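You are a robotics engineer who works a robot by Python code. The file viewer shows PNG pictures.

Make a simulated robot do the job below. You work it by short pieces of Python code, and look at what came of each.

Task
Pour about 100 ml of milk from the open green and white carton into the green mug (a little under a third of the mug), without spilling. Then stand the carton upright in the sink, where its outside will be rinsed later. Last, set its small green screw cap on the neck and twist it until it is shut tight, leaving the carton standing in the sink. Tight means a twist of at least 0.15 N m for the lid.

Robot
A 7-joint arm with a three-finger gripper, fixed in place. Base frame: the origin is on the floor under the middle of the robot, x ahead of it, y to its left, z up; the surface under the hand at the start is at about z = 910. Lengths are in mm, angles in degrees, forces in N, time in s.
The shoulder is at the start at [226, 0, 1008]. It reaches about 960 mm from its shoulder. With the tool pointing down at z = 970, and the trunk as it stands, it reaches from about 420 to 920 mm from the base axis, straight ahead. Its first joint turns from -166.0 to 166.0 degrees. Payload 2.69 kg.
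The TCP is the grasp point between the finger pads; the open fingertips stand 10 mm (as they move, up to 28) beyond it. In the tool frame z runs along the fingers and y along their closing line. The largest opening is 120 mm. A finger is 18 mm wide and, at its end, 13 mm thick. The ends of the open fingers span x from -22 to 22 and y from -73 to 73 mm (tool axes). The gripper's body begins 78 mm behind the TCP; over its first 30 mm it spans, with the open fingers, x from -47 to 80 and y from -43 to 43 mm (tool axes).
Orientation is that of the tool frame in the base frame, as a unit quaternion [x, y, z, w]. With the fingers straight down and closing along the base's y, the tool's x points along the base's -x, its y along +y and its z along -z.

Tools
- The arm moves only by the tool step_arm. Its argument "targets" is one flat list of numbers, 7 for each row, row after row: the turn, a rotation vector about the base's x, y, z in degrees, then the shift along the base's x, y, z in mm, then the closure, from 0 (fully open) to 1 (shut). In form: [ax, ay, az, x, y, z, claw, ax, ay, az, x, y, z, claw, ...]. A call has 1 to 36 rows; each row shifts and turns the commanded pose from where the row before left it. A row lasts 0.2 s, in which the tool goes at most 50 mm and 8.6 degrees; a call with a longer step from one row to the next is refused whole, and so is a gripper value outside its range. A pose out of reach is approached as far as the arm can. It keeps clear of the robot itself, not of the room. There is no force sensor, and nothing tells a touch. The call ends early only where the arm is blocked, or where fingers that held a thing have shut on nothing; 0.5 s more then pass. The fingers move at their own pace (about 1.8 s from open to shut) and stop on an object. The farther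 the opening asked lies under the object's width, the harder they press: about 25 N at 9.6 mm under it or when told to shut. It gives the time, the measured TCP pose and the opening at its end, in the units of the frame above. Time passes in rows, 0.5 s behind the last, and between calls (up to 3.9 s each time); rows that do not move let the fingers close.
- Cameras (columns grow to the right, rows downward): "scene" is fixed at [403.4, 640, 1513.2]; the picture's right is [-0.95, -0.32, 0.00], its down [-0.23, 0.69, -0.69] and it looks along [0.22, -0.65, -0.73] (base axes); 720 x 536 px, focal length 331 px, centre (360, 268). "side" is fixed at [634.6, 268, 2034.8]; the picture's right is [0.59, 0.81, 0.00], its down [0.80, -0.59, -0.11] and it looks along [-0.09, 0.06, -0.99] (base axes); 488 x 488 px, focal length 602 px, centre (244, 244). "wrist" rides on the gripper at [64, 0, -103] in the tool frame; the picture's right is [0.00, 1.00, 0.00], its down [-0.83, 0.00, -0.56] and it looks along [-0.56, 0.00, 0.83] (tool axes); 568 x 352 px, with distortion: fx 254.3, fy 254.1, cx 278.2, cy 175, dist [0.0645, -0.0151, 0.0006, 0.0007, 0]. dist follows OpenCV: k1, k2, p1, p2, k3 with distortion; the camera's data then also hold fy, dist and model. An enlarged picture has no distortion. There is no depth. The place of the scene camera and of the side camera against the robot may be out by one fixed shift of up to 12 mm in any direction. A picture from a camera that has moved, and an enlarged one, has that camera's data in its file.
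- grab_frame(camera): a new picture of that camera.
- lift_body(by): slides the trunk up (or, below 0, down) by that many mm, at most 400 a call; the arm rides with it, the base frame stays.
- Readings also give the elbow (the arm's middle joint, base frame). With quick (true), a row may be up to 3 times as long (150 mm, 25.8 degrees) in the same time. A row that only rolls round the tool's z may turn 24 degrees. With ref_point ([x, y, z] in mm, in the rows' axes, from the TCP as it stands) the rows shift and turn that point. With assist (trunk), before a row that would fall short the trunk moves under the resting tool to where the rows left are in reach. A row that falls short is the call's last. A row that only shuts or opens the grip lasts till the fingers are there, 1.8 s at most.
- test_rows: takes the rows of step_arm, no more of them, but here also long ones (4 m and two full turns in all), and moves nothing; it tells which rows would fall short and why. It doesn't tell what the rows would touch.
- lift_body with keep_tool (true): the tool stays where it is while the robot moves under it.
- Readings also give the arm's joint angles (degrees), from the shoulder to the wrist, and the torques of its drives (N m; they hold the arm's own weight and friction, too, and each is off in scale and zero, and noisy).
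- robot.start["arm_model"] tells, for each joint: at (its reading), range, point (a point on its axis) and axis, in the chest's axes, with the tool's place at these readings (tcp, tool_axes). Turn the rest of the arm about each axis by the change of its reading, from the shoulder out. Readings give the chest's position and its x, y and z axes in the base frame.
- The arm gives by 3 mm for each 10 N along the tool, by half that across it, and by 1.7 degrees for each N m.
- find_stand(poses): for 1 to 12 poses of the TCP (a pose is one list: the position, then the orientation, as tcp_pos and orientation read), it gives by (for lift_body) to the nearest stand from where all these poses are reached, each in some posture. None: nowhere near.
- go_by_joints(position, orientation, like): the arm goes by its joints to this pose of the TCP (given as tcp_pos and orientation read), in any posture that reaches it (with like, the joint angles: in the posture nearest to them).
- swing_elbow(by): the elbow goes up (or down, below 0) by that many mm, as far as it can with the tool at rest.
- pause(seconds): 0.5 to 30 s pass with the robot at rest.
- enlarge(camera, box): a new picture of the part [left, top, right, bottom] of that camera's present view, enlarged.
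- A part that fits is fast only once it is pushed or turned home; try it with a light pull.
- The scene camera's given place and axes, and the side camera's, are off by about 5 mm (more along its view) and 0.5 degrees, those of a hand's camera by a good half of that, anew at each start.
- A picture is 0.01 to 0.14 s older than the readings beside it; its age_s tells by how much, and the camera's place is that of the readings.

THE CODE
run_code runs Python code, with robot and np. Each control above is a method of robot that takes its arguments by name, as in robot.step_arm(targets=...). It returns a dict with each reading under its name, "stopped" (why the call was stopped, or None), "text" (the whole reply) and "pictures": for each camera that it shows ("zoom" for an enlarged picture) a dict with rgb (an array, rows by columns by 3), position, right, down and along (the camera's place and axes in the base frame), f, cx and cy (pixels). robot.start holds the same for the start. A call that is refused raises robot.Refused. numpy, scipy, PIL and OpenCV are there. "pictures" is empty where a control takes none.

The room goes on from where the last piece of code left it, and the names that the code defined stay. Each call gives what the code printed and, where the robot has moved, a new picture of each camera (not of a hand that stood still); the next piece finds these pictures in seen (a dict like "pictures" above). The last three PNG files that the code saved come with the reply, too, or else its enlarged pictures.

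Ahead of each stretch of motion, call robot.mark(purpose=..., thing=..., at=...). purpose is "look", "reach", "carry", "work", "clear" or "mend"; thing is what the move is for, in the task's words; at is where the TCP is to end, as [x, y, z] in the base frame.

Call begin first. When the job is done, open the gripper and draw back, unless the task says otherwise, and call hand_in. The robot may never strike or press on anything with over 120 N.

Request:
begin()

```text
The code runs in /workdir/runs/start0.
t: 0.0
tcp_pos: [628.1, 10.8, 1103.0]
orientation: [0.001, 1.0, 0.0, 0.0]
opening: 120.1
joint angles: [55.9, 115.2, -58.6, 99.3, -57.2, 113.3, -122.5]
joint torques: [0.19, 12.63, 7.55, -4.63, -0.01, 0.19, 0.03]
elbow: [425.8, -246.4, 1178.4]
trunk travel left (down, up): [-585.0, 29.0]
chest position: [125.6, -0.0, 1007.7]
chest axes: [[1.0, 0.0, 0.0], [0.0, 1.0, 0.0], [0.0, 0.0, 1.0]]
at 0 s; pictures: scene, wrist, side
```

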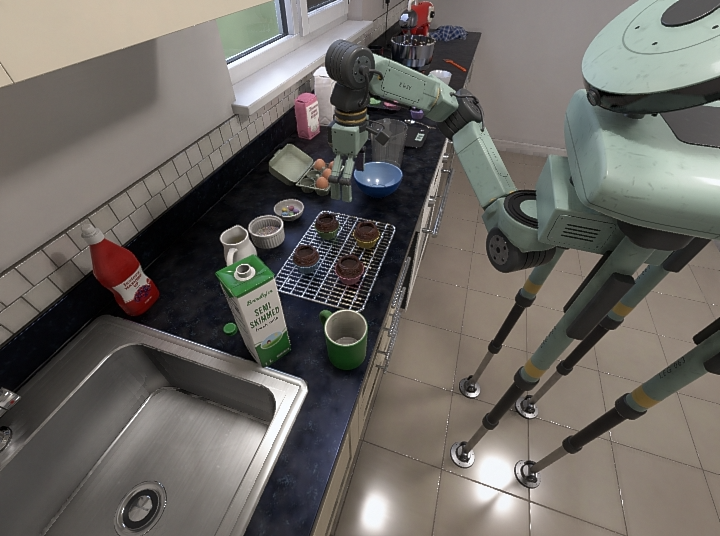

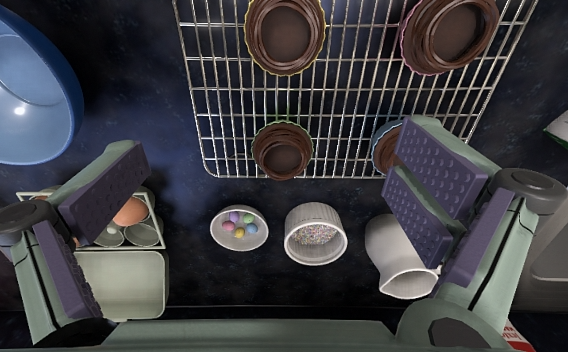

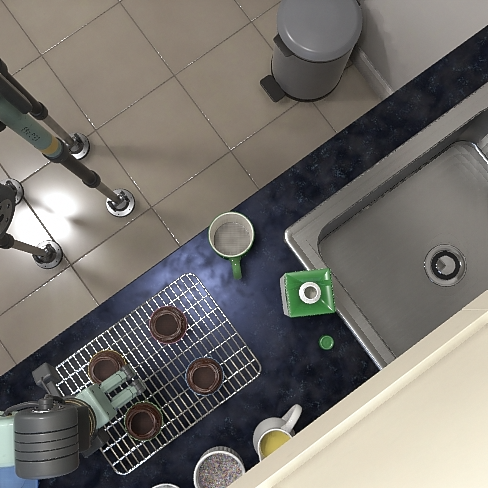

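```python
from PIL import Image
import json
print(robot.start.keys())
print(robot.start['arm_model'])
for k,p in robot.start['pictures'].items():
    print(k,{a:b for a,b in p.items() if a!='rgb'})
Z={}
def zoom(cam,box,name):
    r=robot.enlarge(camera=cam,box=box)
    p=r['pictures']['zoom']
    Z[name]=p
    Image.fromarray(p['rgb']).save(name+'.png')
    print(name,p['rgb'].shape,{a:b for a,b in p.items() if a!='rgb'})
    return p
zoom('scene',[195,235,315,375],'a1')
zoom('side',[265,255,355,360],'a2')
zoom('scene',[305,295,385,380],'a3')
```

```text
dict_keys(['stopped', 'text', 't', 'tcp_pos', 'orientation', 'opening', 'joint angles', 'joint torques', 'elbow', 'trunk travel left (down, up)', 'chest position', 'chest axes', 'pictures', 'arm_model'])
{'at': [55.9, 115.25, -58.62, 99.3, -57.24, 113.29, -122.47], 'range': [[-164.0, 164.0], [-66.0, 124.0], [-147.0, 147.0], [2.0, 147.0], [-164.0, 164.0], [-115.0, 115.0], [-172.0, 172.0]], 'point': [[100.0, 0.0, 100.0], [100.0, 0.0, 0.0], [154.8, -80.9, 46.1], [303.1, -246.2, 170.2], [380.8, -179.3, 233.3], [501.5, 10.4, 330.2], [501.5, 10.5, 260.2]], 'axis': [[0.0, 0.0, -1.0], [-0.828, -0.5607, 0.0], [0.5071, -0.7489, 0.4265], [-0.6354, 0.0095, 0.7721], [0.4927, 0.7749, 0.3959], [-0.8438, 0.5366, -0.0001], [0.0004, 0.0004, -1.0]], 'slides': [False, False, False, False, False, False, False], 'tcp': [501.6, 10.5, 94.8], 'tool_axes': [[-1.0, -0.0003, -0.0004], [-0.0003, 1.0, 0.0004], [0.0004, 0.0004, -1.0]]}
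scene {'position': array([ 403.4,  640. , 1513.2]), 'right': array([-0.9476, -0.3196,  0.    ]), 'down': array([-0.2328,  0.6902, -0.6851]), 'along': array([ 0.2189, -0.6492, -0.7284]), 'f': 331.4, 'cx': 360.0, 'cy': 268.0, 'age_s': 0.029}
wrist {'position': array([ 564.1,    9.1, 1205.4]), 'right': array([-5.4e-03,  1.0e+00,  3.0e-04]), 'down': array([0.8308, 0.0044, 0.5567]), 'along': array([ 0.5567,  0.0032, -0.8308]), 'f': 254.3, 'cx': 278.2, 'cy': 175.0, 'fy': 254.1, 'dist': array([ 0.0645, -0.0151,  0.0006,  0.0007,  0.    ]), 'model': 'radial', 'age_s': 0.042}
side {'position': array([ 634.6,  268. , 2034.8]), 'right': array([0.5894, 0.8079, 0.    ]), 'down': array([ 0.8033, -0.586 , -0.1066]), 'along': array([-0.0861,  0.0628, -0.9943]), 'f': 602.3, 'cx': 244.0, 'cy': 244.0, 'age_s': 0.034}
a1 (536, 720, 3) {'position': array([ 403.4,  640. , 1513.2]), 'right': array([-0.9476, -0.3196,  0.    ]), 'down': array([-0.2328,  0.6902, -0.6851]), 'along': array([ 0.2189, -0.6492, -0.7284]), 'f': 1268.8, 'cx': 762.0, 'cy': 126.3, 'age_s': 0.029}
a2 (488, 488, 3) {'position': array([ 634.6,  268. , 2034.8]), 'right': array([0.5894, 0.8079, 0.    ]), 'down': array([ 0.8033, -0.586 , -0.1066]), 'along': array([-0.0861,  0.0628, -0.9943]), 'f': 2799.4, 'cx': -62.7, 'cy': -51.1, 'age_s': 0.034}
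a3 (536, 720, 3) {'position': array([ 403.4,  640. , 1513.2]), 'right': array([-0.9476, -0.3196,  0.    ]), 'down': array([-0.2328,  0.6902, -0.6851]), 'along': array([ 0.2189, -0.6492, -0.7284]), 'f': 2089.9, 'cx': 454.6, 'cy': -170.3, 'age_s': 0.029}
at 0 s; pictures: a1.png, a2.png, a3.png
```

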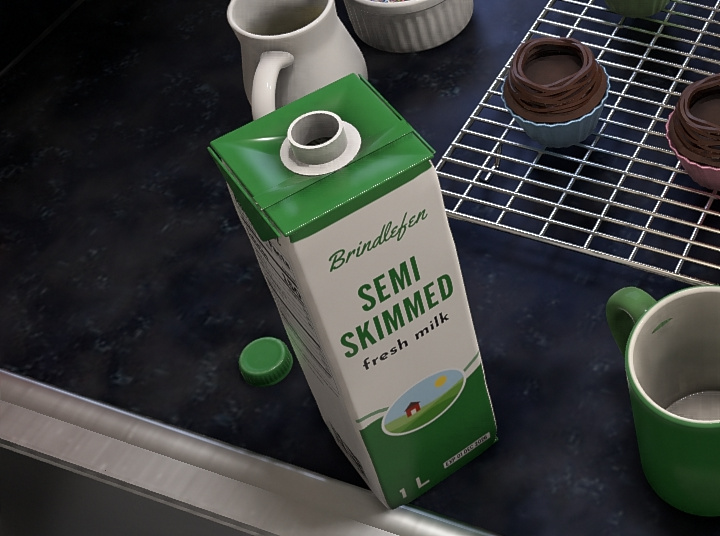

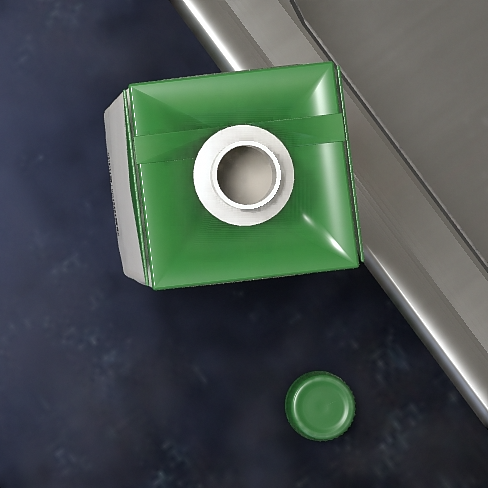

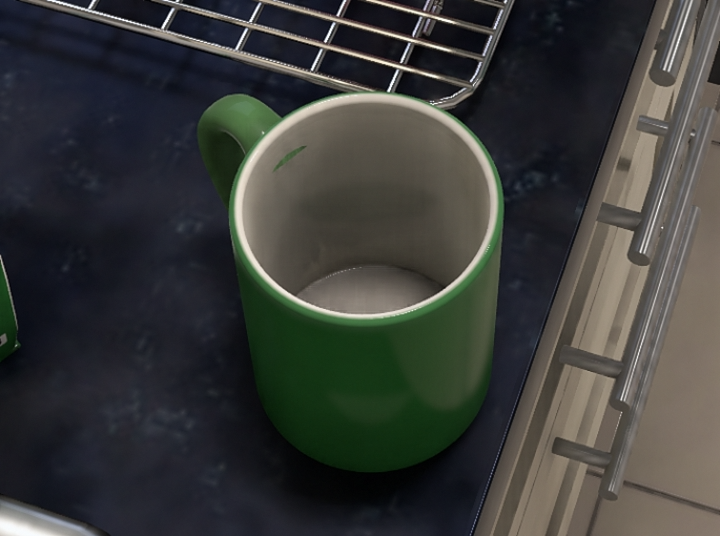

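```python
zoom('side',[190,200,275,285],'b1')
zoom('side',[270,90,488,390],'b2')
zoom('scene',[0,290,330,536],'b3')
```

```text
b1 (488, 488, 3) {'position': array([ 634.6,  268. , 2034.8]), 'right': array([0.5894, 0.8079, 0.    ]), 'down': array([ 0.8033, -0.586 , -0.1066]), 'along': array([-0.0861,  0.0628, -0.9943]), 'f': 3458.0, 'cx': 310.0, 'cy': 252.6, 'age_s': 0.034}
b2 (488, 488, 3) {'position': array([ 634.6,  268. , 2034.8]), 'right': array([0.5894, 0.8079, 0.    ]), 'down': array([ 0.8033, -0.586 , -0.1066]), 'along': array([-0.0861,  0.0628, -0.9943]), 'f': 979.8, 'cx': 91.1, 'cy': 250.5, 'age_s': 0.034}
b3 (536, 720, 3) {'position': array([ 403.4,  640. , 1513.2]), 'right': array([-0.9476, -0.3196,  0.    ]), 'down': array([-0.2328,  0.6902, -0.6851]), 'along': array([ 0.2189, -0.6492, -0.7284]), 'f': 722.1, 'cx': 784.4, 'cy': -47.9, 'age_s': 0.029}
at 0 s; pictures: b1.png, b2.png, b3.png
```

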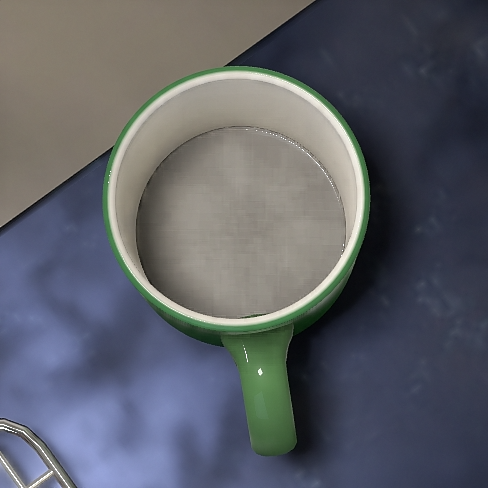

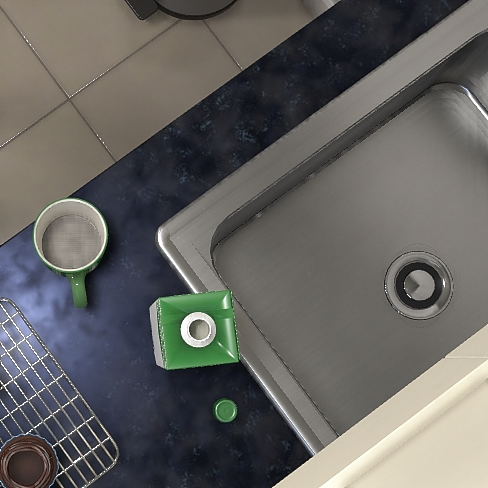

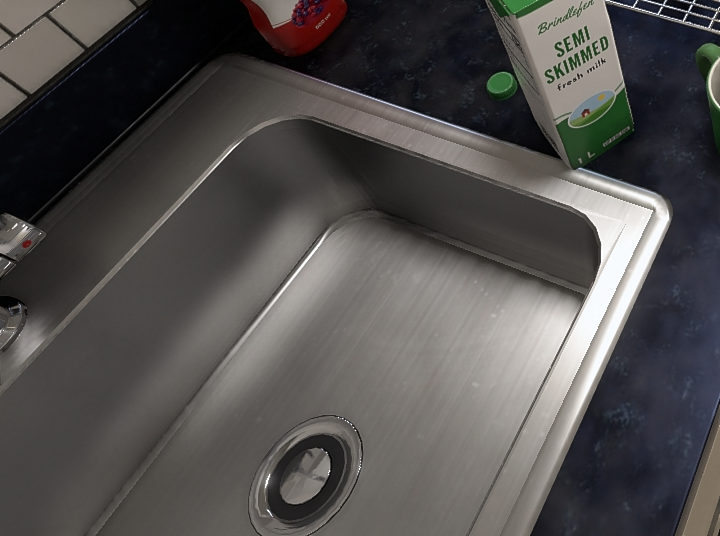

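```python
zoom('side',[10,340,160,490-2],'c1')
zoom('scene',[280,30,430,215],'c2')
zoom('side',[290,272,330,312],'c3')
```

```text
c1 (488, 488, 3) {'position': array([ 634.6,  268. , 2034.8]), 'right': array([0.5894, 0.8079, 0.    ]), 'down': array([ 0.8033, -0.586 , -0.1066]), 'along': array([-0.0861,  0.0628, -0.9943]), 'f': 1959.6, 'cx': 761.3, 'cy': -305.8, 'age_s': 0.034}
c2 (536, 720, 3) {'position': array([ 403.4,  640. , 1513.2]), 'right': array([-0.9476, -0.3196,  0.    ]), 'down': array([-0.2328,  0.6902, -0.6851]), 'along': array([ 0.2189, -0.6492, -0.7284]), 'f': 960.2, 'cx': 374.5, 'cy': 689.6, 'age_s': 0.029}
c3 (488, 488, 3) {'position': array([ 634.6,  268. , 2034.8]), 'right': array([0.5894, 0.8079, 0.    ]), 'down': array([ 0.8033, -0.586 , -0.1066]), 'along': array([-0.0861,  0.0628, -0.9943]), 'f': 7348.3, 'cx': -561.2, 'cy': -341.6, 'age_s': 0.034}
at 0 s; pictures: c1.png, c2.png, c3.png
```

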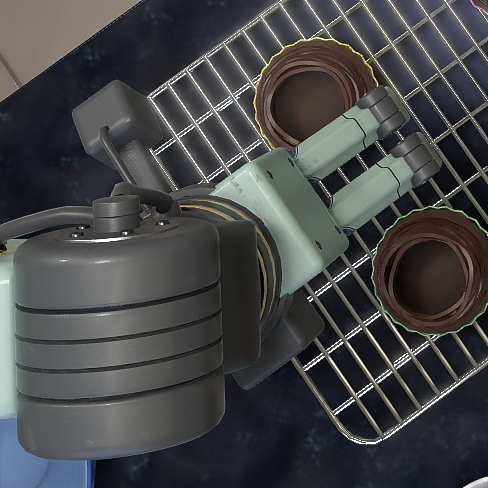

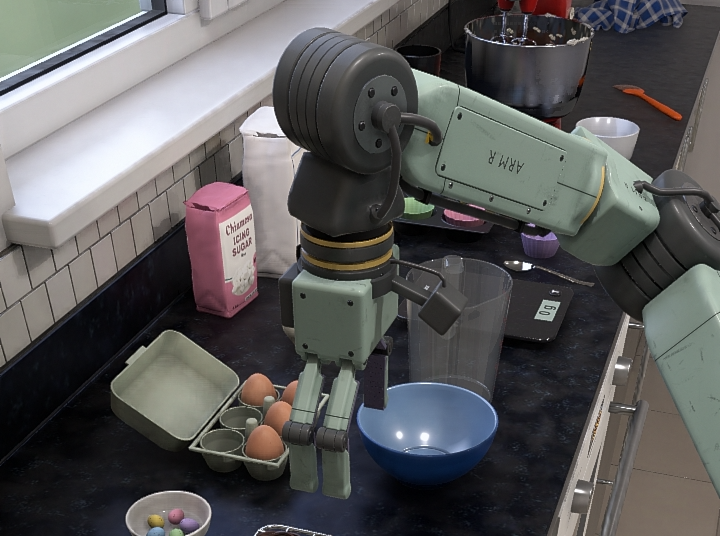

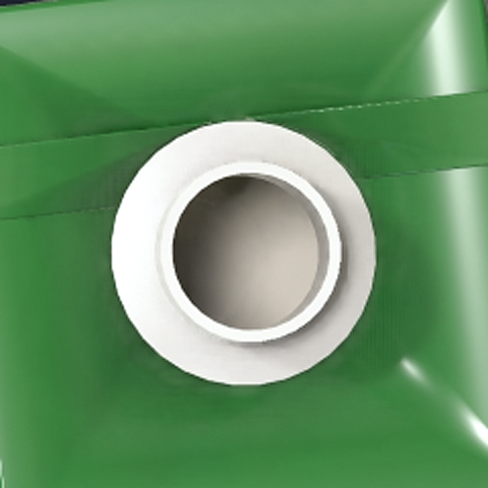

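```python
import cv2
from scipy.spatial.transform import Rotation as Rot
np.set_printoptions(precision=2,suppress=True,linewidth=160)
def ray(p,u,v):
    if 'dist' in p and p.get('dist') is not None:
        K=np.array([[p['f'],0,p['cx']],[0,p['fy'],p['cy']],[0,0,1]])
        x,y=cv2.undistortPoints(np.array([[[u,v]]],float),K,np.array(p['dist']))[0,0]
    else:
        x=(u-p['cx'])/p['f'];y=(v-p['cy'])/p['f']
    d=np.array(p['along'])+x*np.array(p['right'])+y*np.array(p['down'])
    return np.array(p['position'],float),d/np.linalg.norm(d)
def atz(p,u,v,z):
    o,d=ray(p,u,v);return o+d*(z-o[2])/d[2]
def tri(*obs):
    A=np.zeros((3,3));b=np.zeros(3);rs=[]
    for p,u,v in obs:
        o,d=ray(p,u,v);M=np.eye(3)-np.outer(d,d);A+=M;b+=M@o;rs.append((o,M))
    X=np.linalg.solve(A,b)
    return X,[round(float(np.linalg.norm(M@(X-o))),1) for o,M in rs]
def proj(p,X):
    X=np.atleast_2d(X)-np.array(p['position'])
    x=X@np.array(p['right']);y=X@np.array(p['down']);z=X@np.array(p['along'])
    x=x/z;y=y/z
    if 'dist' in p and p.get('dist') is not None:
        k1,k2,p1,p2,k3=p['dist'];r2=x*x+y*y;s=1+k1*r2+k2*r2**2+k3*r2**3
        xd=x*s+2*p1*x*y+p2*(r2+2*x*x);yd=y*s+p1*(r2+2*y*y)+2*p2*x*y
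        return np.c_[p['f']*xd+p['cx'],p['fy']*yd+p['cy']]
    return np.c_[p['f']*x+p['cx'],p['f']*y+p['cy']]
a1,a2,a3,b1,b2,b3,c1,c2,c3=[Z[k] for k in 'a1 a2 a3 b1 b2 b3 c1 c2 c3'.split()]
print('neck',tri((a1,315,130),(a2,247.5,175)))
print('corner1',tri((a1,208,146),(a2,360,265)))
print('corner2',tri((a1,358,73),(a2,153,289)))
print('corner3',tri((a1,435,152),(a2,129,85)))
print('corner4',tri((a1,280,235),(a2,335,62)))
print('cap',tri((a1,264,356),(a2,322,405)))
print('mug',tri((a3,366,209),(b1,236.5,199)))
print('drain',tri((b3,306,476),(b2,419,285)))
print('sink corner',tri((b3,668,200),(b2,157,234)))
print('carton bottom',tri((a1,497,440),(a2,105,110)))
```

```text
neck (array([ 678.42,  365.35, 1142.67]), [6.0, 6.0])
corner1 (array([ 723.08,  378.77, 1131.56]), [6.1, 6.1])
corner2 (array([ 690.22,  319.99, 1128.64]), [5.6, 5.6])
corner3 (array([ 633.54,  352.7 , 1132.17]), [6.2, 6.2])
corner4 (array([ 666.49,  411.09, 1135.2 ]), [6.5, 6.5])
cap (array([778.14, 359.09, 922.1 ]), [7.1, 7.1])
mug (array([ 526.37,  329.06, 1001.19]), [8.5, 8.5])
drain (array([816.56, 673.67, 758.14]), [6.5, 6.5])
sink corner (array([574.43, 415.  , 925.27]), [8.5, 8.5])
carton bottom (array([636.32, 360.01, 913.67]), [8.6, 8.6])
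at 0 s; pictures: none, as the robot has not moved
```

```python
zoom('scene',[265,200,405,320],'d1')
zoom('side',[50,265,270,485],'d2')
zoom('wrist',[160,0,568,250],'d3')
```

```text
d1 (536, 720, 3) {'position': array([ 403.4,  640. , 1513.2]), 'right': array([-0.95, -0.32,  0.  ]), 'down': array([-0.23,  0.69, -0.69]), 'along': array([ 0.22, -0.65, -0.73]), 'f': 1480.3, 'cx': 471.7, 'cy': 303.7, 'age_s': 0.029}
d2 (488, 488, 3) {'position': array([ 634.6,  268. , 2034.8]), 'right': array([0.59, 0.81, 0.  ]), 'down': array([ 0.8 , -0.59, -0.11]), 'along': array([-0.09,  0.06, -0.99]), 'f': 1336.1, 'cx': 430.3, 'cy': -46.6, 'age_s': 0.034}
d3 (351, 568, 3) {'position': array([ 564.1,    9.1, 1205.4]), 'right': array([-0.01,  1.  ,  0.  ]), 'down': array([0.83, 0.  , 0.56]), 'along': array([ 0.56,  0.  , -0.83]), 'f': 365.7, 'cx': 170.7, 'cy': 244.3, 'age_s': 0.042}
at 0 s; pictures: d1.png, d2.png, d3.png
```

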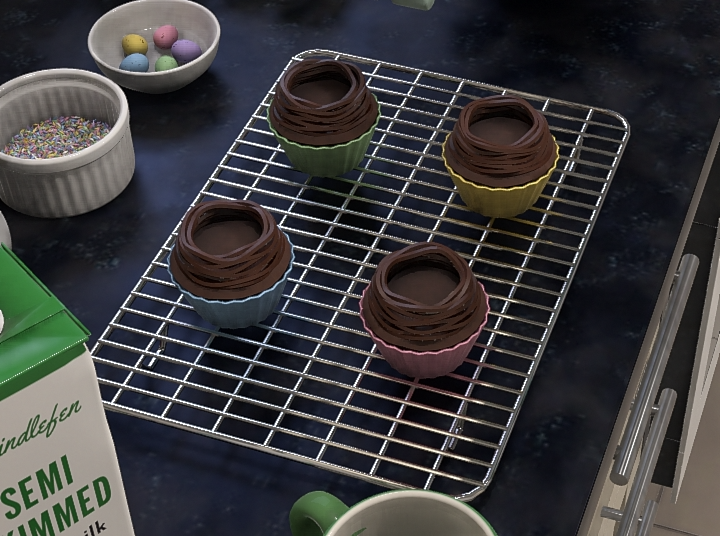

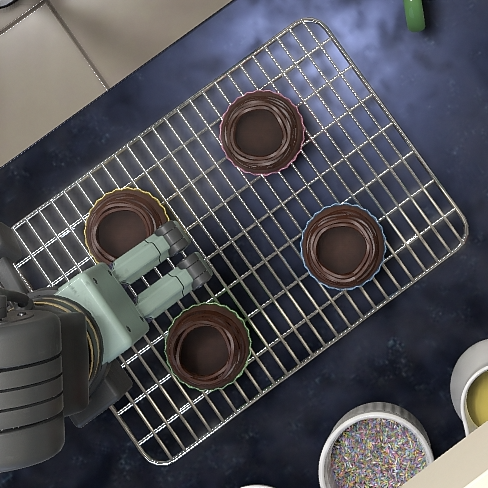

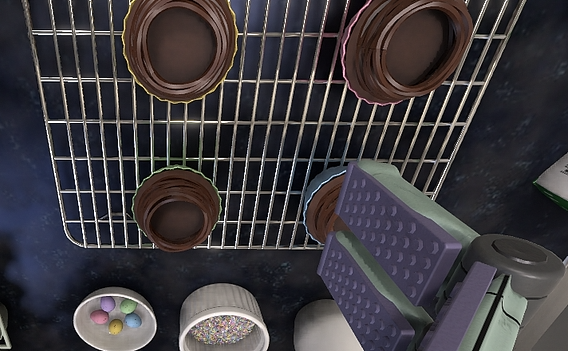

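```python
from PIL import ImageDraw
def show(p,name,pts=None,polys=None,scale=1,col=(255,0,0),gamma=1.0):
    a=p['rgb']
    if gamma!=1: a=(255*(a/255.)**gamma).astype(np.uint8)
    im=Image.fromarray(a)
    if scale!=1: im=im.resize((int(im.width*scale),int(im.height*scale)),Image.BICUBIC)
    d=ImageDraw.Draw(im)
    if pts is not None:
        for u,v in proj(p,np.array(pts))*scale:
            d.line([u-4,v,u+4,v],fill=col);d.line([u,v-4,u,v+4],fill=col)
    for pl in polys or []:
        q=proj(p,np.array(pl))*scale
        d.line([tuple(x) for x in q],fill=col)
    im.save(name+'.png')
S=robot.start
R0=Rot.from_quat(S['orientation']).as_matrix();P0=np.array(S['tcp_pos'])
tips=np.array([[x,y,10] for x in(-22,-4,4,22) for y in (60,73)]+[[x,y,10] for x in(-9,9) for y in (-60,-73)])
e1=zoom('scene',[315,150,375,210],'e1');show(e1,'e1',P0+tips@R0.T)
e2=zoom('side',[95,355,155,415],'e2');show(e2,'e2',P0+tips@R0.T)
show(S['pictures']['wrist'],'e3',P0+tips@R0.T,scale=2)
```

```text
e1 (536, 720, 3) {'position': array([ 403.4,  640. , 1513.2]), 'right': array([-0.95, -0.32,  0.  ]), 'down': array([-0.23,  0.69, -0.69]), 'along': array([ 0.22, -0.65, -0.73]), 'f': 2960.6, 'cx': 494.0, 'cy': 1054.1, 'age_s': 0.029}
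e2 (488, 488, 3) {'position': array([ 634.6,  268. , 2034.8]), 'right': array([0.59, 0.81, 0.  ]), 'down': array([ 0.8 , -0.59, -0.11]), 'along': array([-0.09,  0.06, -0.99]), 'f': 4898.9, 'cx': 1211.9, 'cy': -902.8, 'age_s': 0.034}
at 0 s; pictures: e1.png, e2.png, e3.png
```

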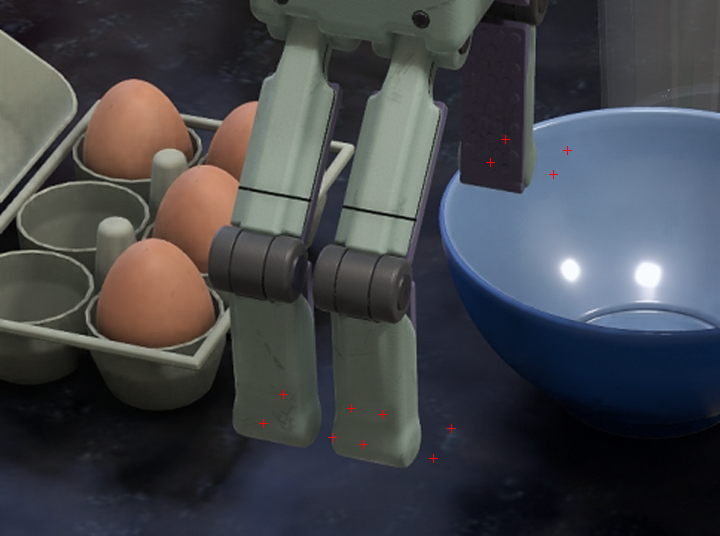

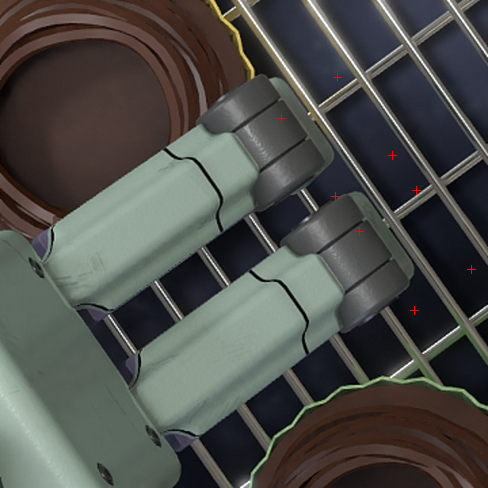

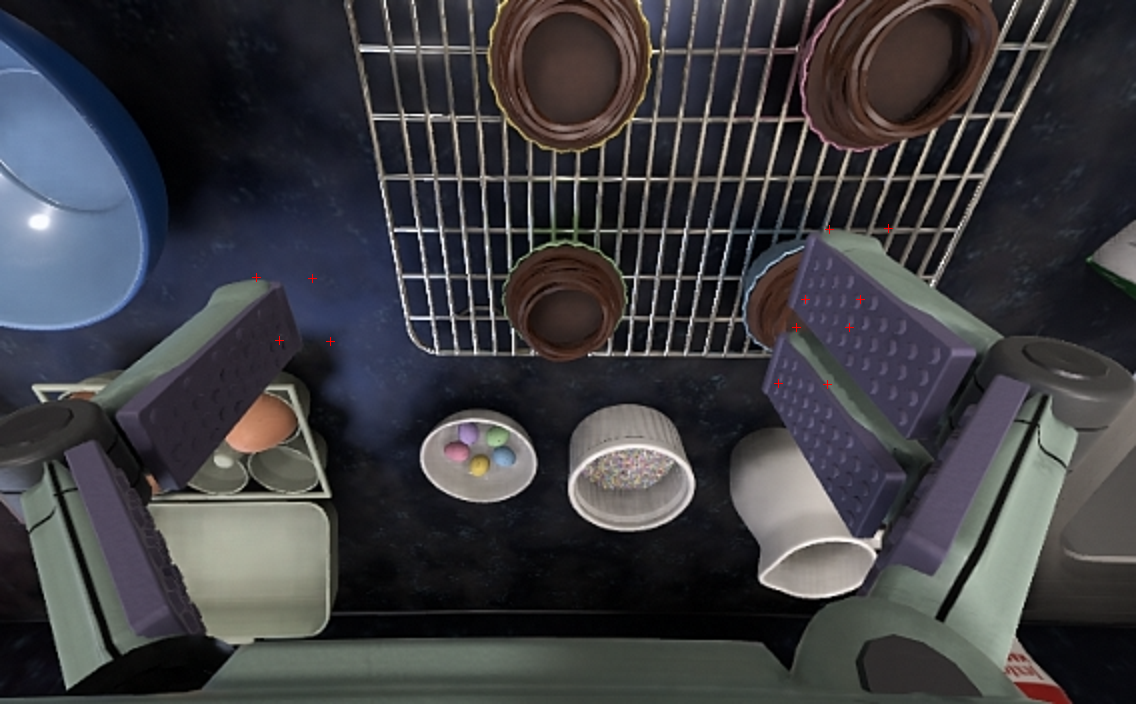

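```python
def zq(cam,box,name,scale=1,gamma=1.0):
    r=robot.enlarge(camera=cam,box=box);p=r['pictures']['zoom'];p['cam']=cam;Z[name]=p
    if name: show(p,name,scale=scale,gamma=gamma)
    return p
f1=zq('wrist',[30,125,190,255],'f1',2,0.7)
f2=zq('wrist',[350,105,520,275],'f2',2,0.7)
f3=zq('wrist',[190,110,360,275],'f3',2,0.8)
print(robot.grab_frame(camera='wrist').keys())
```

```text
dict_keys(['stopped', 'text', 'taken', 'pictures'])
at 0 s; pictures: f1.png, f2.png, f3.png
```

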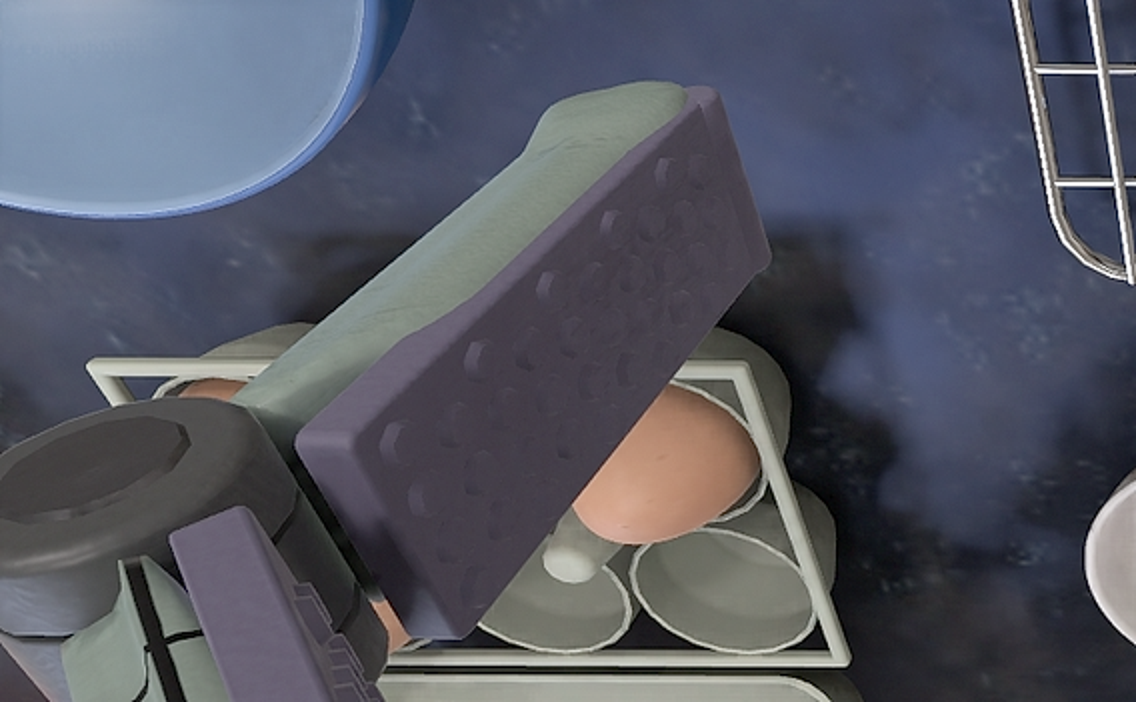

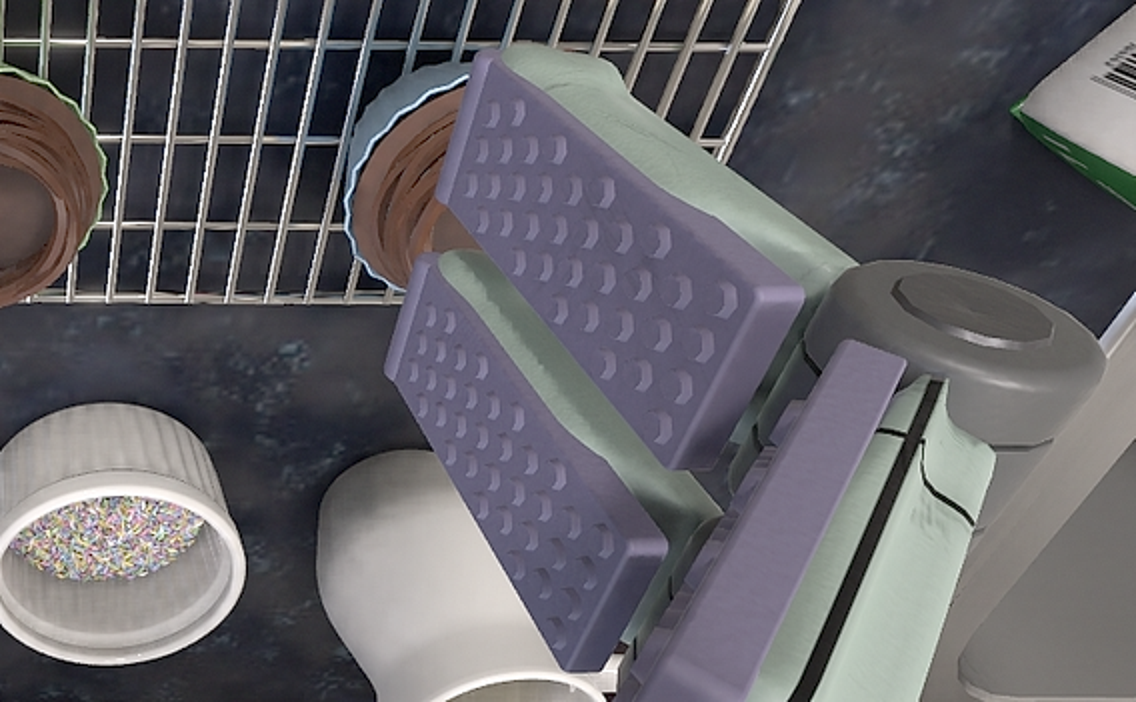

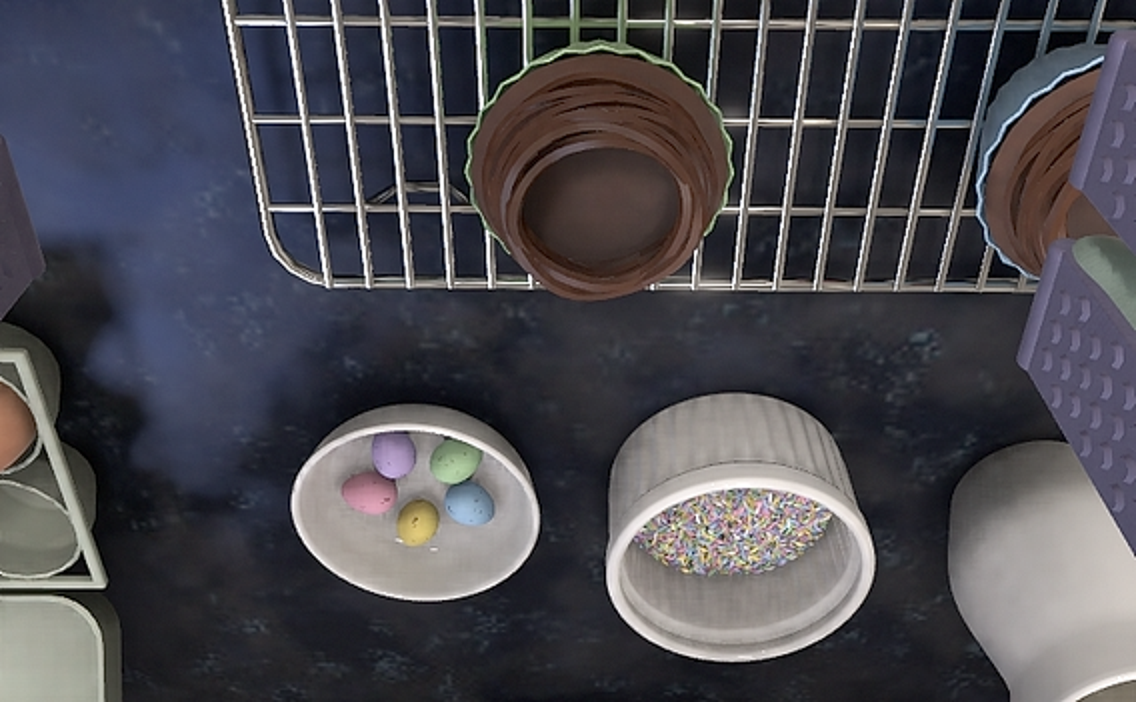

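```python
from scipy.optimize import least_squares
for k in 'a1 a3 b3 c2 d1 e1'.split(): Z[k]['cam']='scene'
for k in 'a2 b1 b2 c1 c3 d2 e2'.split(): Z[k]['cam']='side'
Z['d3']['cam']='wrist'
d1,d2,d3=Z['d1'],Z['d2'],Z['d3']
for k,p in S['pictures'].items(): p['cam']=k
CAL={k:np.zeros(6) for k in('scene','side','wrist')}
def cal(p,C=None):
    c=(C or CAL)[p['cam']]
    M=np.c_[p['right'],p['down'],p['along']]
    q=dict(p);q['position']=np.array(p['position'])+M@c[:3]
    M2=M@Rot.from_rotvec(np.radians(c[3:])).as_matrix()
    q['right'],q['down'],q['along']=M2.T
    return q
# landmark: name -> list of (pic,u,v,sigma_mm), optional prior
LM={
'neck':[(a1,315,130,.4),(a2,247.5,175,.4)],
'k1':[(a1,208,146,.7),(a2,360,265,.7)],
'k2':[(a1,358,73,.7),(a2,153,289,.7)],
'k3':[(a1,435,152,.7),(a2,129,85,.7)],
'k4':[(a1,280,235,.7),(a2,335,62,.7)],
'cap':[(a1,264,356,.5),(a2,322,405,.5)],
'mug':[(a3,366,203,.7),(b1,236.5,198,.5)],
'drain':[(b3,306,476,1.5),(b2,419,285,1.5)],
'kb3':[(a1,497,440,.5),(f2,1011/2,110/2,.5),(a2,104,110,1.5)],
'rackA':[(d1,303,53,1.5),(d2,158,463,1.5),(f3,287/2,266/2,1.5)],
'rackB':[(d1,481,490,1.5),(d2,312,20,1.5)],
'green':[(d1,324,113,1),(d2,209,346,.7),(f3,601/2,166/2,1)],
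'yellow':[(d1,501,152,1),(d2,128,229,.7),(d3,181,43,1)],
'pink':[(d1,425,305,1),(d2,263,132,.7),(d3,407,45,1)],
'blue':[(d1,232,257,1),(d2,343,246,.7)],
'eggY':[(d1,135,45,.5),(f3,418/2,523/2,.5)],
'eggP':[(d1,166,37,.5),(f3,369/2,493/2,.5)],
'eggV':[(d1,186,51,.5),(f3,394/2,455/2,.5)],
'ram':[(d1,54,117,1.5),(d2,376,467,1.5),(f3,741/2,560/2,1.5)],
}
PRI={'kb3':(2,910,1.5)}
def toolobs(g):
    zb,zt=g
    return [(f1,718/2,88/2,[9,-60,zt],.5),(f1,774/2,262/2,[-9,-60,zt],.5),(f1,356/2,432/2,[9,-60,zb],.5),(f1,463/2,641/2,[-9,-60,zb],.5),
    (f2,475/2,50/2,[22,60,zt],.5),(f2,434/2,198/2,[4,60,zt],.5),(f2,416/2,253/2,[-4,60,zt],.5),(f2,383/2,374/2,[-22,60,zt],.5),
    (f2,757/2,286/2,[22,60,zb],.5),(f2,666/2,470/2,[4,60,zb],.5),(f2,629/2,540/2,[-4,60,zb],.5),(f2,564/2,672/2,[-22,60,zb],.5),
    (e1,459,182,[-9,-60,zt],.6),(e1,523,194,[9,-60,zt],.6),
    (e1,232,440,[-22,73,zt],1),(e1,405,472,[22,73,zt],1),
    (e2,310,115,[13,73,zt-2],1),(e2,389,230,[-13,73,zt-2],1)]
def rres(q,u,v,X):
    o,d=ray(q,u,v);e=(X-o)-d*((X-o)@d)
    return np.array([e@q['right'],e@q['down']])
def BA(verbose=True):
    names=list(LM)
    x0=np.r_[np.zeros(18),-30,10,np.concatenate([tri(*[o[:3] for o in LM[n]])[0] for n in names])]
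    def f(x):
        C={'scene':x[:6],'side':x[6:12],'wrist':x[12:18]}
        r=[x[:3]/8,x[3:6]/.4,x[6:9]/8,x[9:12]/.4,x[12:15]/3,x[15:18]/.3,[(x[19]-10)/.5]]
        for p,u,v,T,s in toolobs(x[18:20]): r.append(rres(cal(p,C),u,v,P0+R0@np.array(T))/s)
        for i,n in enumerate(names):
            X=x[20+3*i:23+3*i]
            for p,u,v,s in LM[n]: r.append(rres(cal(p,C),u,v,X)/s)
            if n in PRI: r.append([(X[PRI[n][0]]-PRI[n][1])/PRI[n][2]])
        return np.concatenate(r)
    s=least_squares(f,x0,loss='soft_l1')
    x=s.x;sd=np.sqrt(np.diag(np.linalg.inv(s.jac.T@s.jac)))
    CAL.update({'scene':x[:6],'side':x[6:12],'wrist':x[12:18]})
    W={n:x[20+3*i:23+3*i] for i,n in enumerate(names)}
    if verbose:
        print(CAL,x[18:20],s.cost)
        for i,n in enumerate(names): print(n,W[n],sd[20+3*i:23+3*i],[np.round(rres(cal(p),u,v,W[n]),1) for p,u,v,s_ in LM[n]])
    return W
W=BA()
```

```text
{'scene': array([-7.  , -7.58, 15.79,  0.13,  1.01,  0.34]), 'side': array([ 4.31,  9.26, 34.06,  0.01,  0.07,  0.53]), 'wrist': array([ 1.23, -0.42,  2.64,  0.17,  1.72, -0.27])} [-37.11   9.7 ] 145.7020890761472
neck [ 679.96  357.44 1146.55] [1.87 3.74 3.13] [array([-0.,  0.]), array([-0., -0.])]
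k1 [ 723.15  369.76 1135.52] [2.18 4.06 3.34] [array([ 0.2, -0. ]), array([0.2, 0. ])]
k2 [ 690.46  313.86 1133.81] [1.81 3.34 3.  ] [array([-0.8,  0.1]), array([-0.7, -0.1])]
k3 [ 636.45  345.85 1136.63] [1.85 3.54 3.19] [array([-0.2,  0. ]), array([-0.2, -0. ])]
k4 [ 669.27  401.44 1138.32] [2.18 4.32 3.59] [array([ 0.6, -0.1]), array([0.6, 0.1])]
cap [775.11 349.96 932.57] [2.59 4.32 4.25] [array([ 0., -0.]), array([0., 0.])]
mug [ 531.82  324.28 1013.33] [2.44 3.23 3.24] [array([ 1.2, -0.1]), array([0.3, 0.1])]
drain [817.99 653.96 765.47] [ 5.15  8.93 10.13] [array([ 0.5, -0.3]), array([ 0.4, -0. ])]
kb3 [649.78 342.06 900.4 ] [ 5.49  6.21 11.13] [array([-1.2, -0.3]), array([  4.7, -40. ]), array([-1.5, 16.9])]
rackA [742.35 -66.36 933.08] [2.72 2.74 4.42] [array([0.9, 0.1]), array([ 1.4, -0.2]), array([-0.7,  0.4])]
rackB [535.24 228.17 937.98] [2.73 3.3  5.05] [array([-2.6,  0.2]), array([-1.8, -0.7])]
green [691.53  23.19 966.56] [1.53 1.27 3.14] [array([-0.2,  0.4]), array([-0.2, -0.5]), array([-0.5,  1.4])]
yellow [585.02  23.54 966.54] [0.94 1.5  3.24] [array([0.6, 0.3]), array([-0.3,  0.6]), array([1.5, 0.1])]
pink [586.54 150.06 970.1 ] [1.23 1.4  2.89] [array([ 0.3, -0.1]), array([-0.1, -0.4]), array([-0.6,  3.3])]
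blue [692.44 148.17 969.03] [1.43 1.75 3.34] [array([-0.1,  0. ]), array([-0., -0.])]
eggY [842.46 -32.38 939.49] [4.05 2.57 4.22] [array([0.2, 0.3]), array([-0.1,  0.5])]
eggP [829.01 -47.99 938.24] [3.87 2.72 4.21] [array([0. , 0.1]), array([-0. ,  0.1])]
eggV [810.67 -38.24 938.94] [3.51 2.47 4.06] [array([-0.2, -0.2]), array([ 0.1, -0.3])]
ram [836.77  72.74 964.27] [3.9  2.35 4.41] [array([0. , 0.8]), array([ 0. , -2.1]), array([-1.5,  3. ])]
at 0 s; pictures: none, as the robot has not moved
```

```python
LM['kb3']=[(a1,497,440,.5),(a2,104,110,1.5)]
LM['kb2']=[(f2,1011/2,110/2,.5),(a2,124,276,1.5)]
PRI={'kb3':(2,910,1.5),'kb2':(2,910,1.5)}
W=BA()
```

```text
{'scene': array([ 1.33, -0.39, -9.13,  0.13,  0.55, -0.25]), 'side': array([ 6.74,  0.75,  3.78, -0.03,  0.15,  0.05]), 'wrist': array([ 5.13, -0.68,  3.21,  0.24,  0.18, -0.02])} [-36.48  10.  ] 20.72252167558944
neck [ 679.69  367.56 1143.82] [1.35 1.82 2.21] [array([-0.,  0.]), array([-0., -0.])]
k1 [ 724.62  380.86 1132.11] [1.59 1.98 2.45] [array([ 0.3, -0.1]), array([0.3, 0.1])]
k2 [ 691.02  322.38 1130.73] [1.4  1.79 2.24] [array([-0.8,  0.1]), array([-0.7, -0.1])]
k3 [ 634.47  355.06 1133.65] [1.35 1.82 2.36] [array([-0.3,  0.1]), array([-0.3, -0.1])]
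k4 [ 668.19  413.24 1134.98] [1.59 2.11 2.62] [array([ 0.6, -0.1]), array([0.5, 0.1])]
cap [779.2  360.92 920.05] [1.72 2.17 2.43] [array([-0.1,  0. ]), array([-0.1, -0. ])]
mug [ 526.08  331.83 1005.75] [1.35 1.75 2.2 ] [array([ 0.2, -0. ]), array([0.1, 0. ])]
drain [822.28 679.53 740.99] [3.7  4.61 6.94] [array([ 0.1, -0. ]), array([ 0.1, -0. ])]
kb3 [637.48 361.77 910.44] [1.7  2.37 1.49] [array([0.2, 0.1]), array([1.1, 1.2])]
rackA [748.79 -73.81 921.39] [2.07 2.01 3.19] [array([2.2, 0.2]), array([0.4, 0.7]), array([0.4, 0.5])]
rackB [530.7  232.07 927.95] [2.64 3.22 4.44] [array([-3.6,  0.2]), array([-2.1, -0.8])]
green [695.07  20.55 957.7 ] [1.07 0.96 1.97] [array([-0.1,  0.4]), array([-0.2, -0.2]), array([-0.2,  0.9])]
yellow [584.37  21.25 959.71] [0.91 0.9  1.89] [array([ 0.1, -0.1]), array([0.1, 0.3]), array([ 0.2, -0.9])]
pink [585.   151.66 962.02] [0.96 1.04 1.67] [array([-0.6, -0.4]), array([ 0.1, -0.2]), array([-0.3, -0.4])]
blue [694.73 150.41 959.85] [1.11 1.27 2.2 ] [array([-0.2,  0. ]), array([-0.1, -0. ])]
eggY [857.59 -42.   923.66] [2.05 1.43 2.25] [array([0.1, 0.2]), array([-0.1,  0.3])]
eggP [843.5  -58.39 922.43] [2.   1.5  2.26] [array([-0., -0.]), array([ 0., -0.])]
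eggV [823.51 -47.51 923.87] [1.87 1.39 2.19] [array([-0.2, -0.2]), array([ 0.1, -0.3])]
ram [847.89  70.67 951.16] [2.09 1.47 3.06] [array([0.5, 1.3]), array([-0.4,  0.1]), array([0. , 1.6])]
kb2 [693.3  328.94 910.12] [1.4  2.09 1.36] [array([-0.,  0.]), array([ 0. , -0.3])]
at 0 s; pictures: none, as the robot has not moved
```

```python
g1=zq('side',[275,170,405,300],'g1',2,0.8)
g2=zq('scene',[130,330,320,470],'g2',1.5,0.7)
g3=zq('scene',[205,310,255,347],'g3',1,0.8)
```

```text
at 0 s; pictures: g1.png, g2.png, g3.png
```

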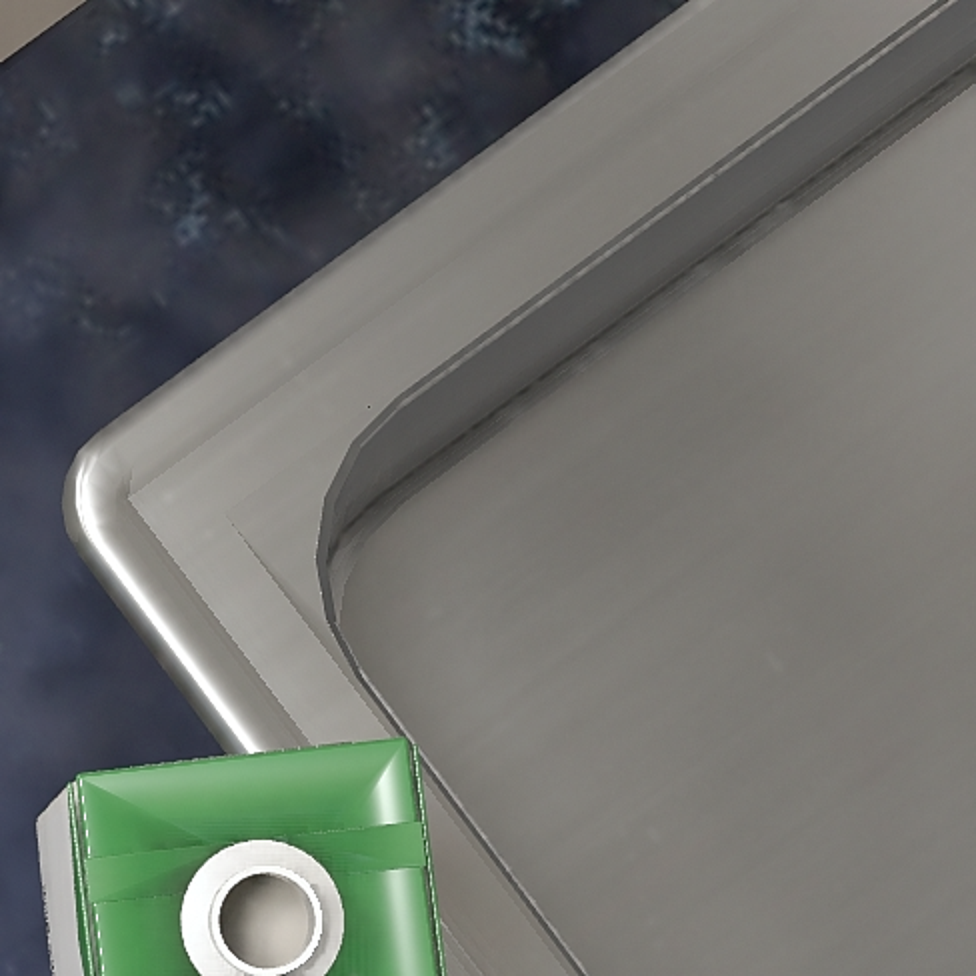

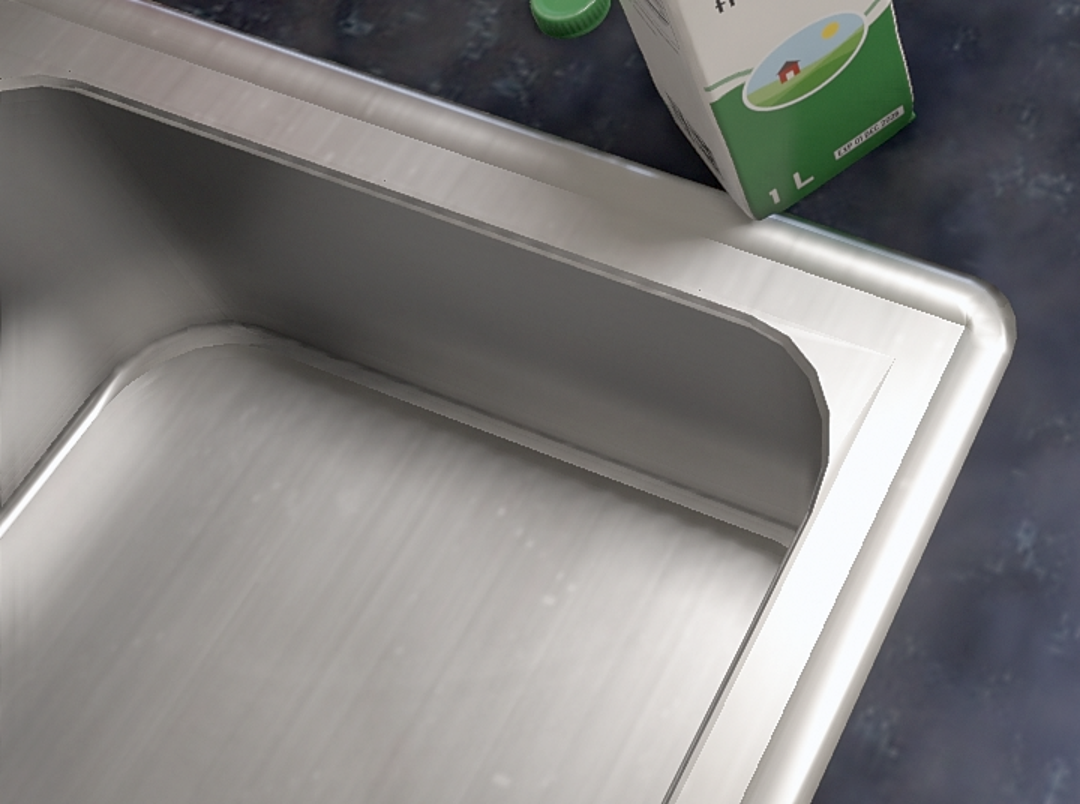

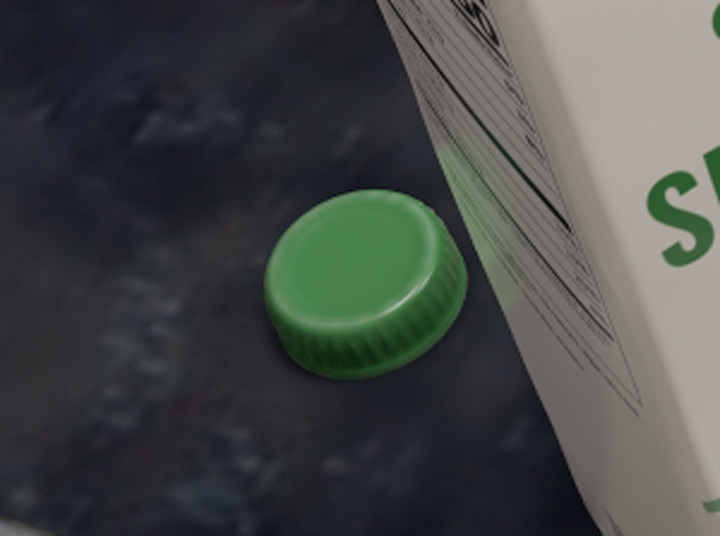

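```python
LM['s1']=[(g1,129/2,497/2,.4),(g2,965/1.5,324/1.5,.4)]
LM['s2']=[(g1,226/2,513/2,.7),(g2,895/1.5,356/1.5,.7)]
LM['s3']=[(g1,317/2,560/2,1),(g2,813/1.5,371/1.5,1)]
LM['cap']=[(g3,356,260,.3),(a2,322,405,.4)]
W=BA(False)
for n in 'neck k1 k2 k3 k4 cap mug drain kb3 kb2 s1 s2 s3'.split(): print(n,W[n])
print(CAL)
G1,G2=cal(g1),cal(g2)
zr=W['s2'][2]
print('front wall top',atz(G1,402/2,403/2,zr),atz(G1,950/2,0,zr))
print('near wall top',atz(G1,365/2,680/2,zr),atz(G1,588/2,975/2,zr),atz(G2,100/1.5,93/1.5,zr),atz(G2,745/1.5,317/1.5,zr))
print('outer rim',atz(G1,72/2,540/2,912),atz(G1,230/2,755/2,912),atz(G1,105/2,425/2,912),atz(G1,688/2,0,912))
for zf in (740,745,750):
    print(zf,'floor front',atz(G1,400/2,515/2,zf),atz(G1,975/2,95/2,zf),'floor near',atz(G2,310/1.5,362/1.5,zf),atz(G2,785/1.5,547/1.5,zf))
def circ(c,r,n=(0,0,1),N=60):
    n=np.array(n,float);n/=np.linalg.norm(n);a=np.cross(n,[1,0,0.01]);a/=np.linalg.norm(a);b=np.cross(n,a)
    t=np.linspace(0,2*np.pi,N);return np.array(c)+r*(np.outer(np.cos(t),a)+np.outer(np.sin(t),b))
m=W['mug']
pl=[circ(m,37.5),circ([m[0],m[1],918],34),circ([m[0],m[1],943],35)]
show(cal(a3),'o1',polys=pl,scale=1.5);show(cal(b1),'o2',polys=pl,scale=2)
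c=W['cap'];show(cal(g3),'o3',polys=[circ(c,12.5),circ([c[0],c[1],910],13.7)])
```

```text
neck [ 679.63  367.62 1143.9 ]
k1 [ 724.54  380.91 1132.2 ]
k2 [ 690.98  322.43 1130.8 ]
k3 [ 634.42  355.12 1133.74]
k4 [ 668.11  413.29 1135.1 ]
cap [779.18 361.01 920.63]
mug [ 526.05  331.86 1005.92]
drain [822.08 679.39 741.52]
kb3 [637.49 361.69 910.48]
kb2 [693.29 328.98 910.11]
s1 [585.68 427.   915.08]
s2 [602.93 444.02 914.58]
s3 [626.09 455.92 912.53]
{'scene': array([ 1.11, -0.31, -8.92,  0.14,  0.57, -0.24]), 'side': array([ 6.75,  0.59,  3.6 , -0.04,  0.15,  0.04]), 'wrist': array([ 5.13, -0.67,  3.21,  0.25,  0.18, -0.02])}
front wall top [606.89 496.13 914.58] [606.54 669.26 914.58]
near wall top [656.78 447.03 914.58] [747.3  447.57 914.58] [916.87 448.57 914.58] [655.61 447.89 914.58]
outer rim [585.82 409.52 912.  ] [651.96 409.2  912.  ] [567.48 433.4  912.  ] [567.45 616.74 912.  ]
740 floor front [627.52 510.93 740.  ] [628.04 719.8  740.  ] floor near [890.93 466.15 740.  ] [666.97 468.14 740.  ]
745 floor front [627.57 510.01 745.  ] [628.08 718.07 745.  ] floor near [887.79 467.3  745.  ] [665.26 469.28 745.  ]
750 floor front [627.61 509.09 750.  ] [628.12 716.34 750.  ] floor near [884.64 468.44 750.  ] [663.55 470.41 750.  ]
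at 0 s; pictures: o1.png, o2.png, o3.png
```

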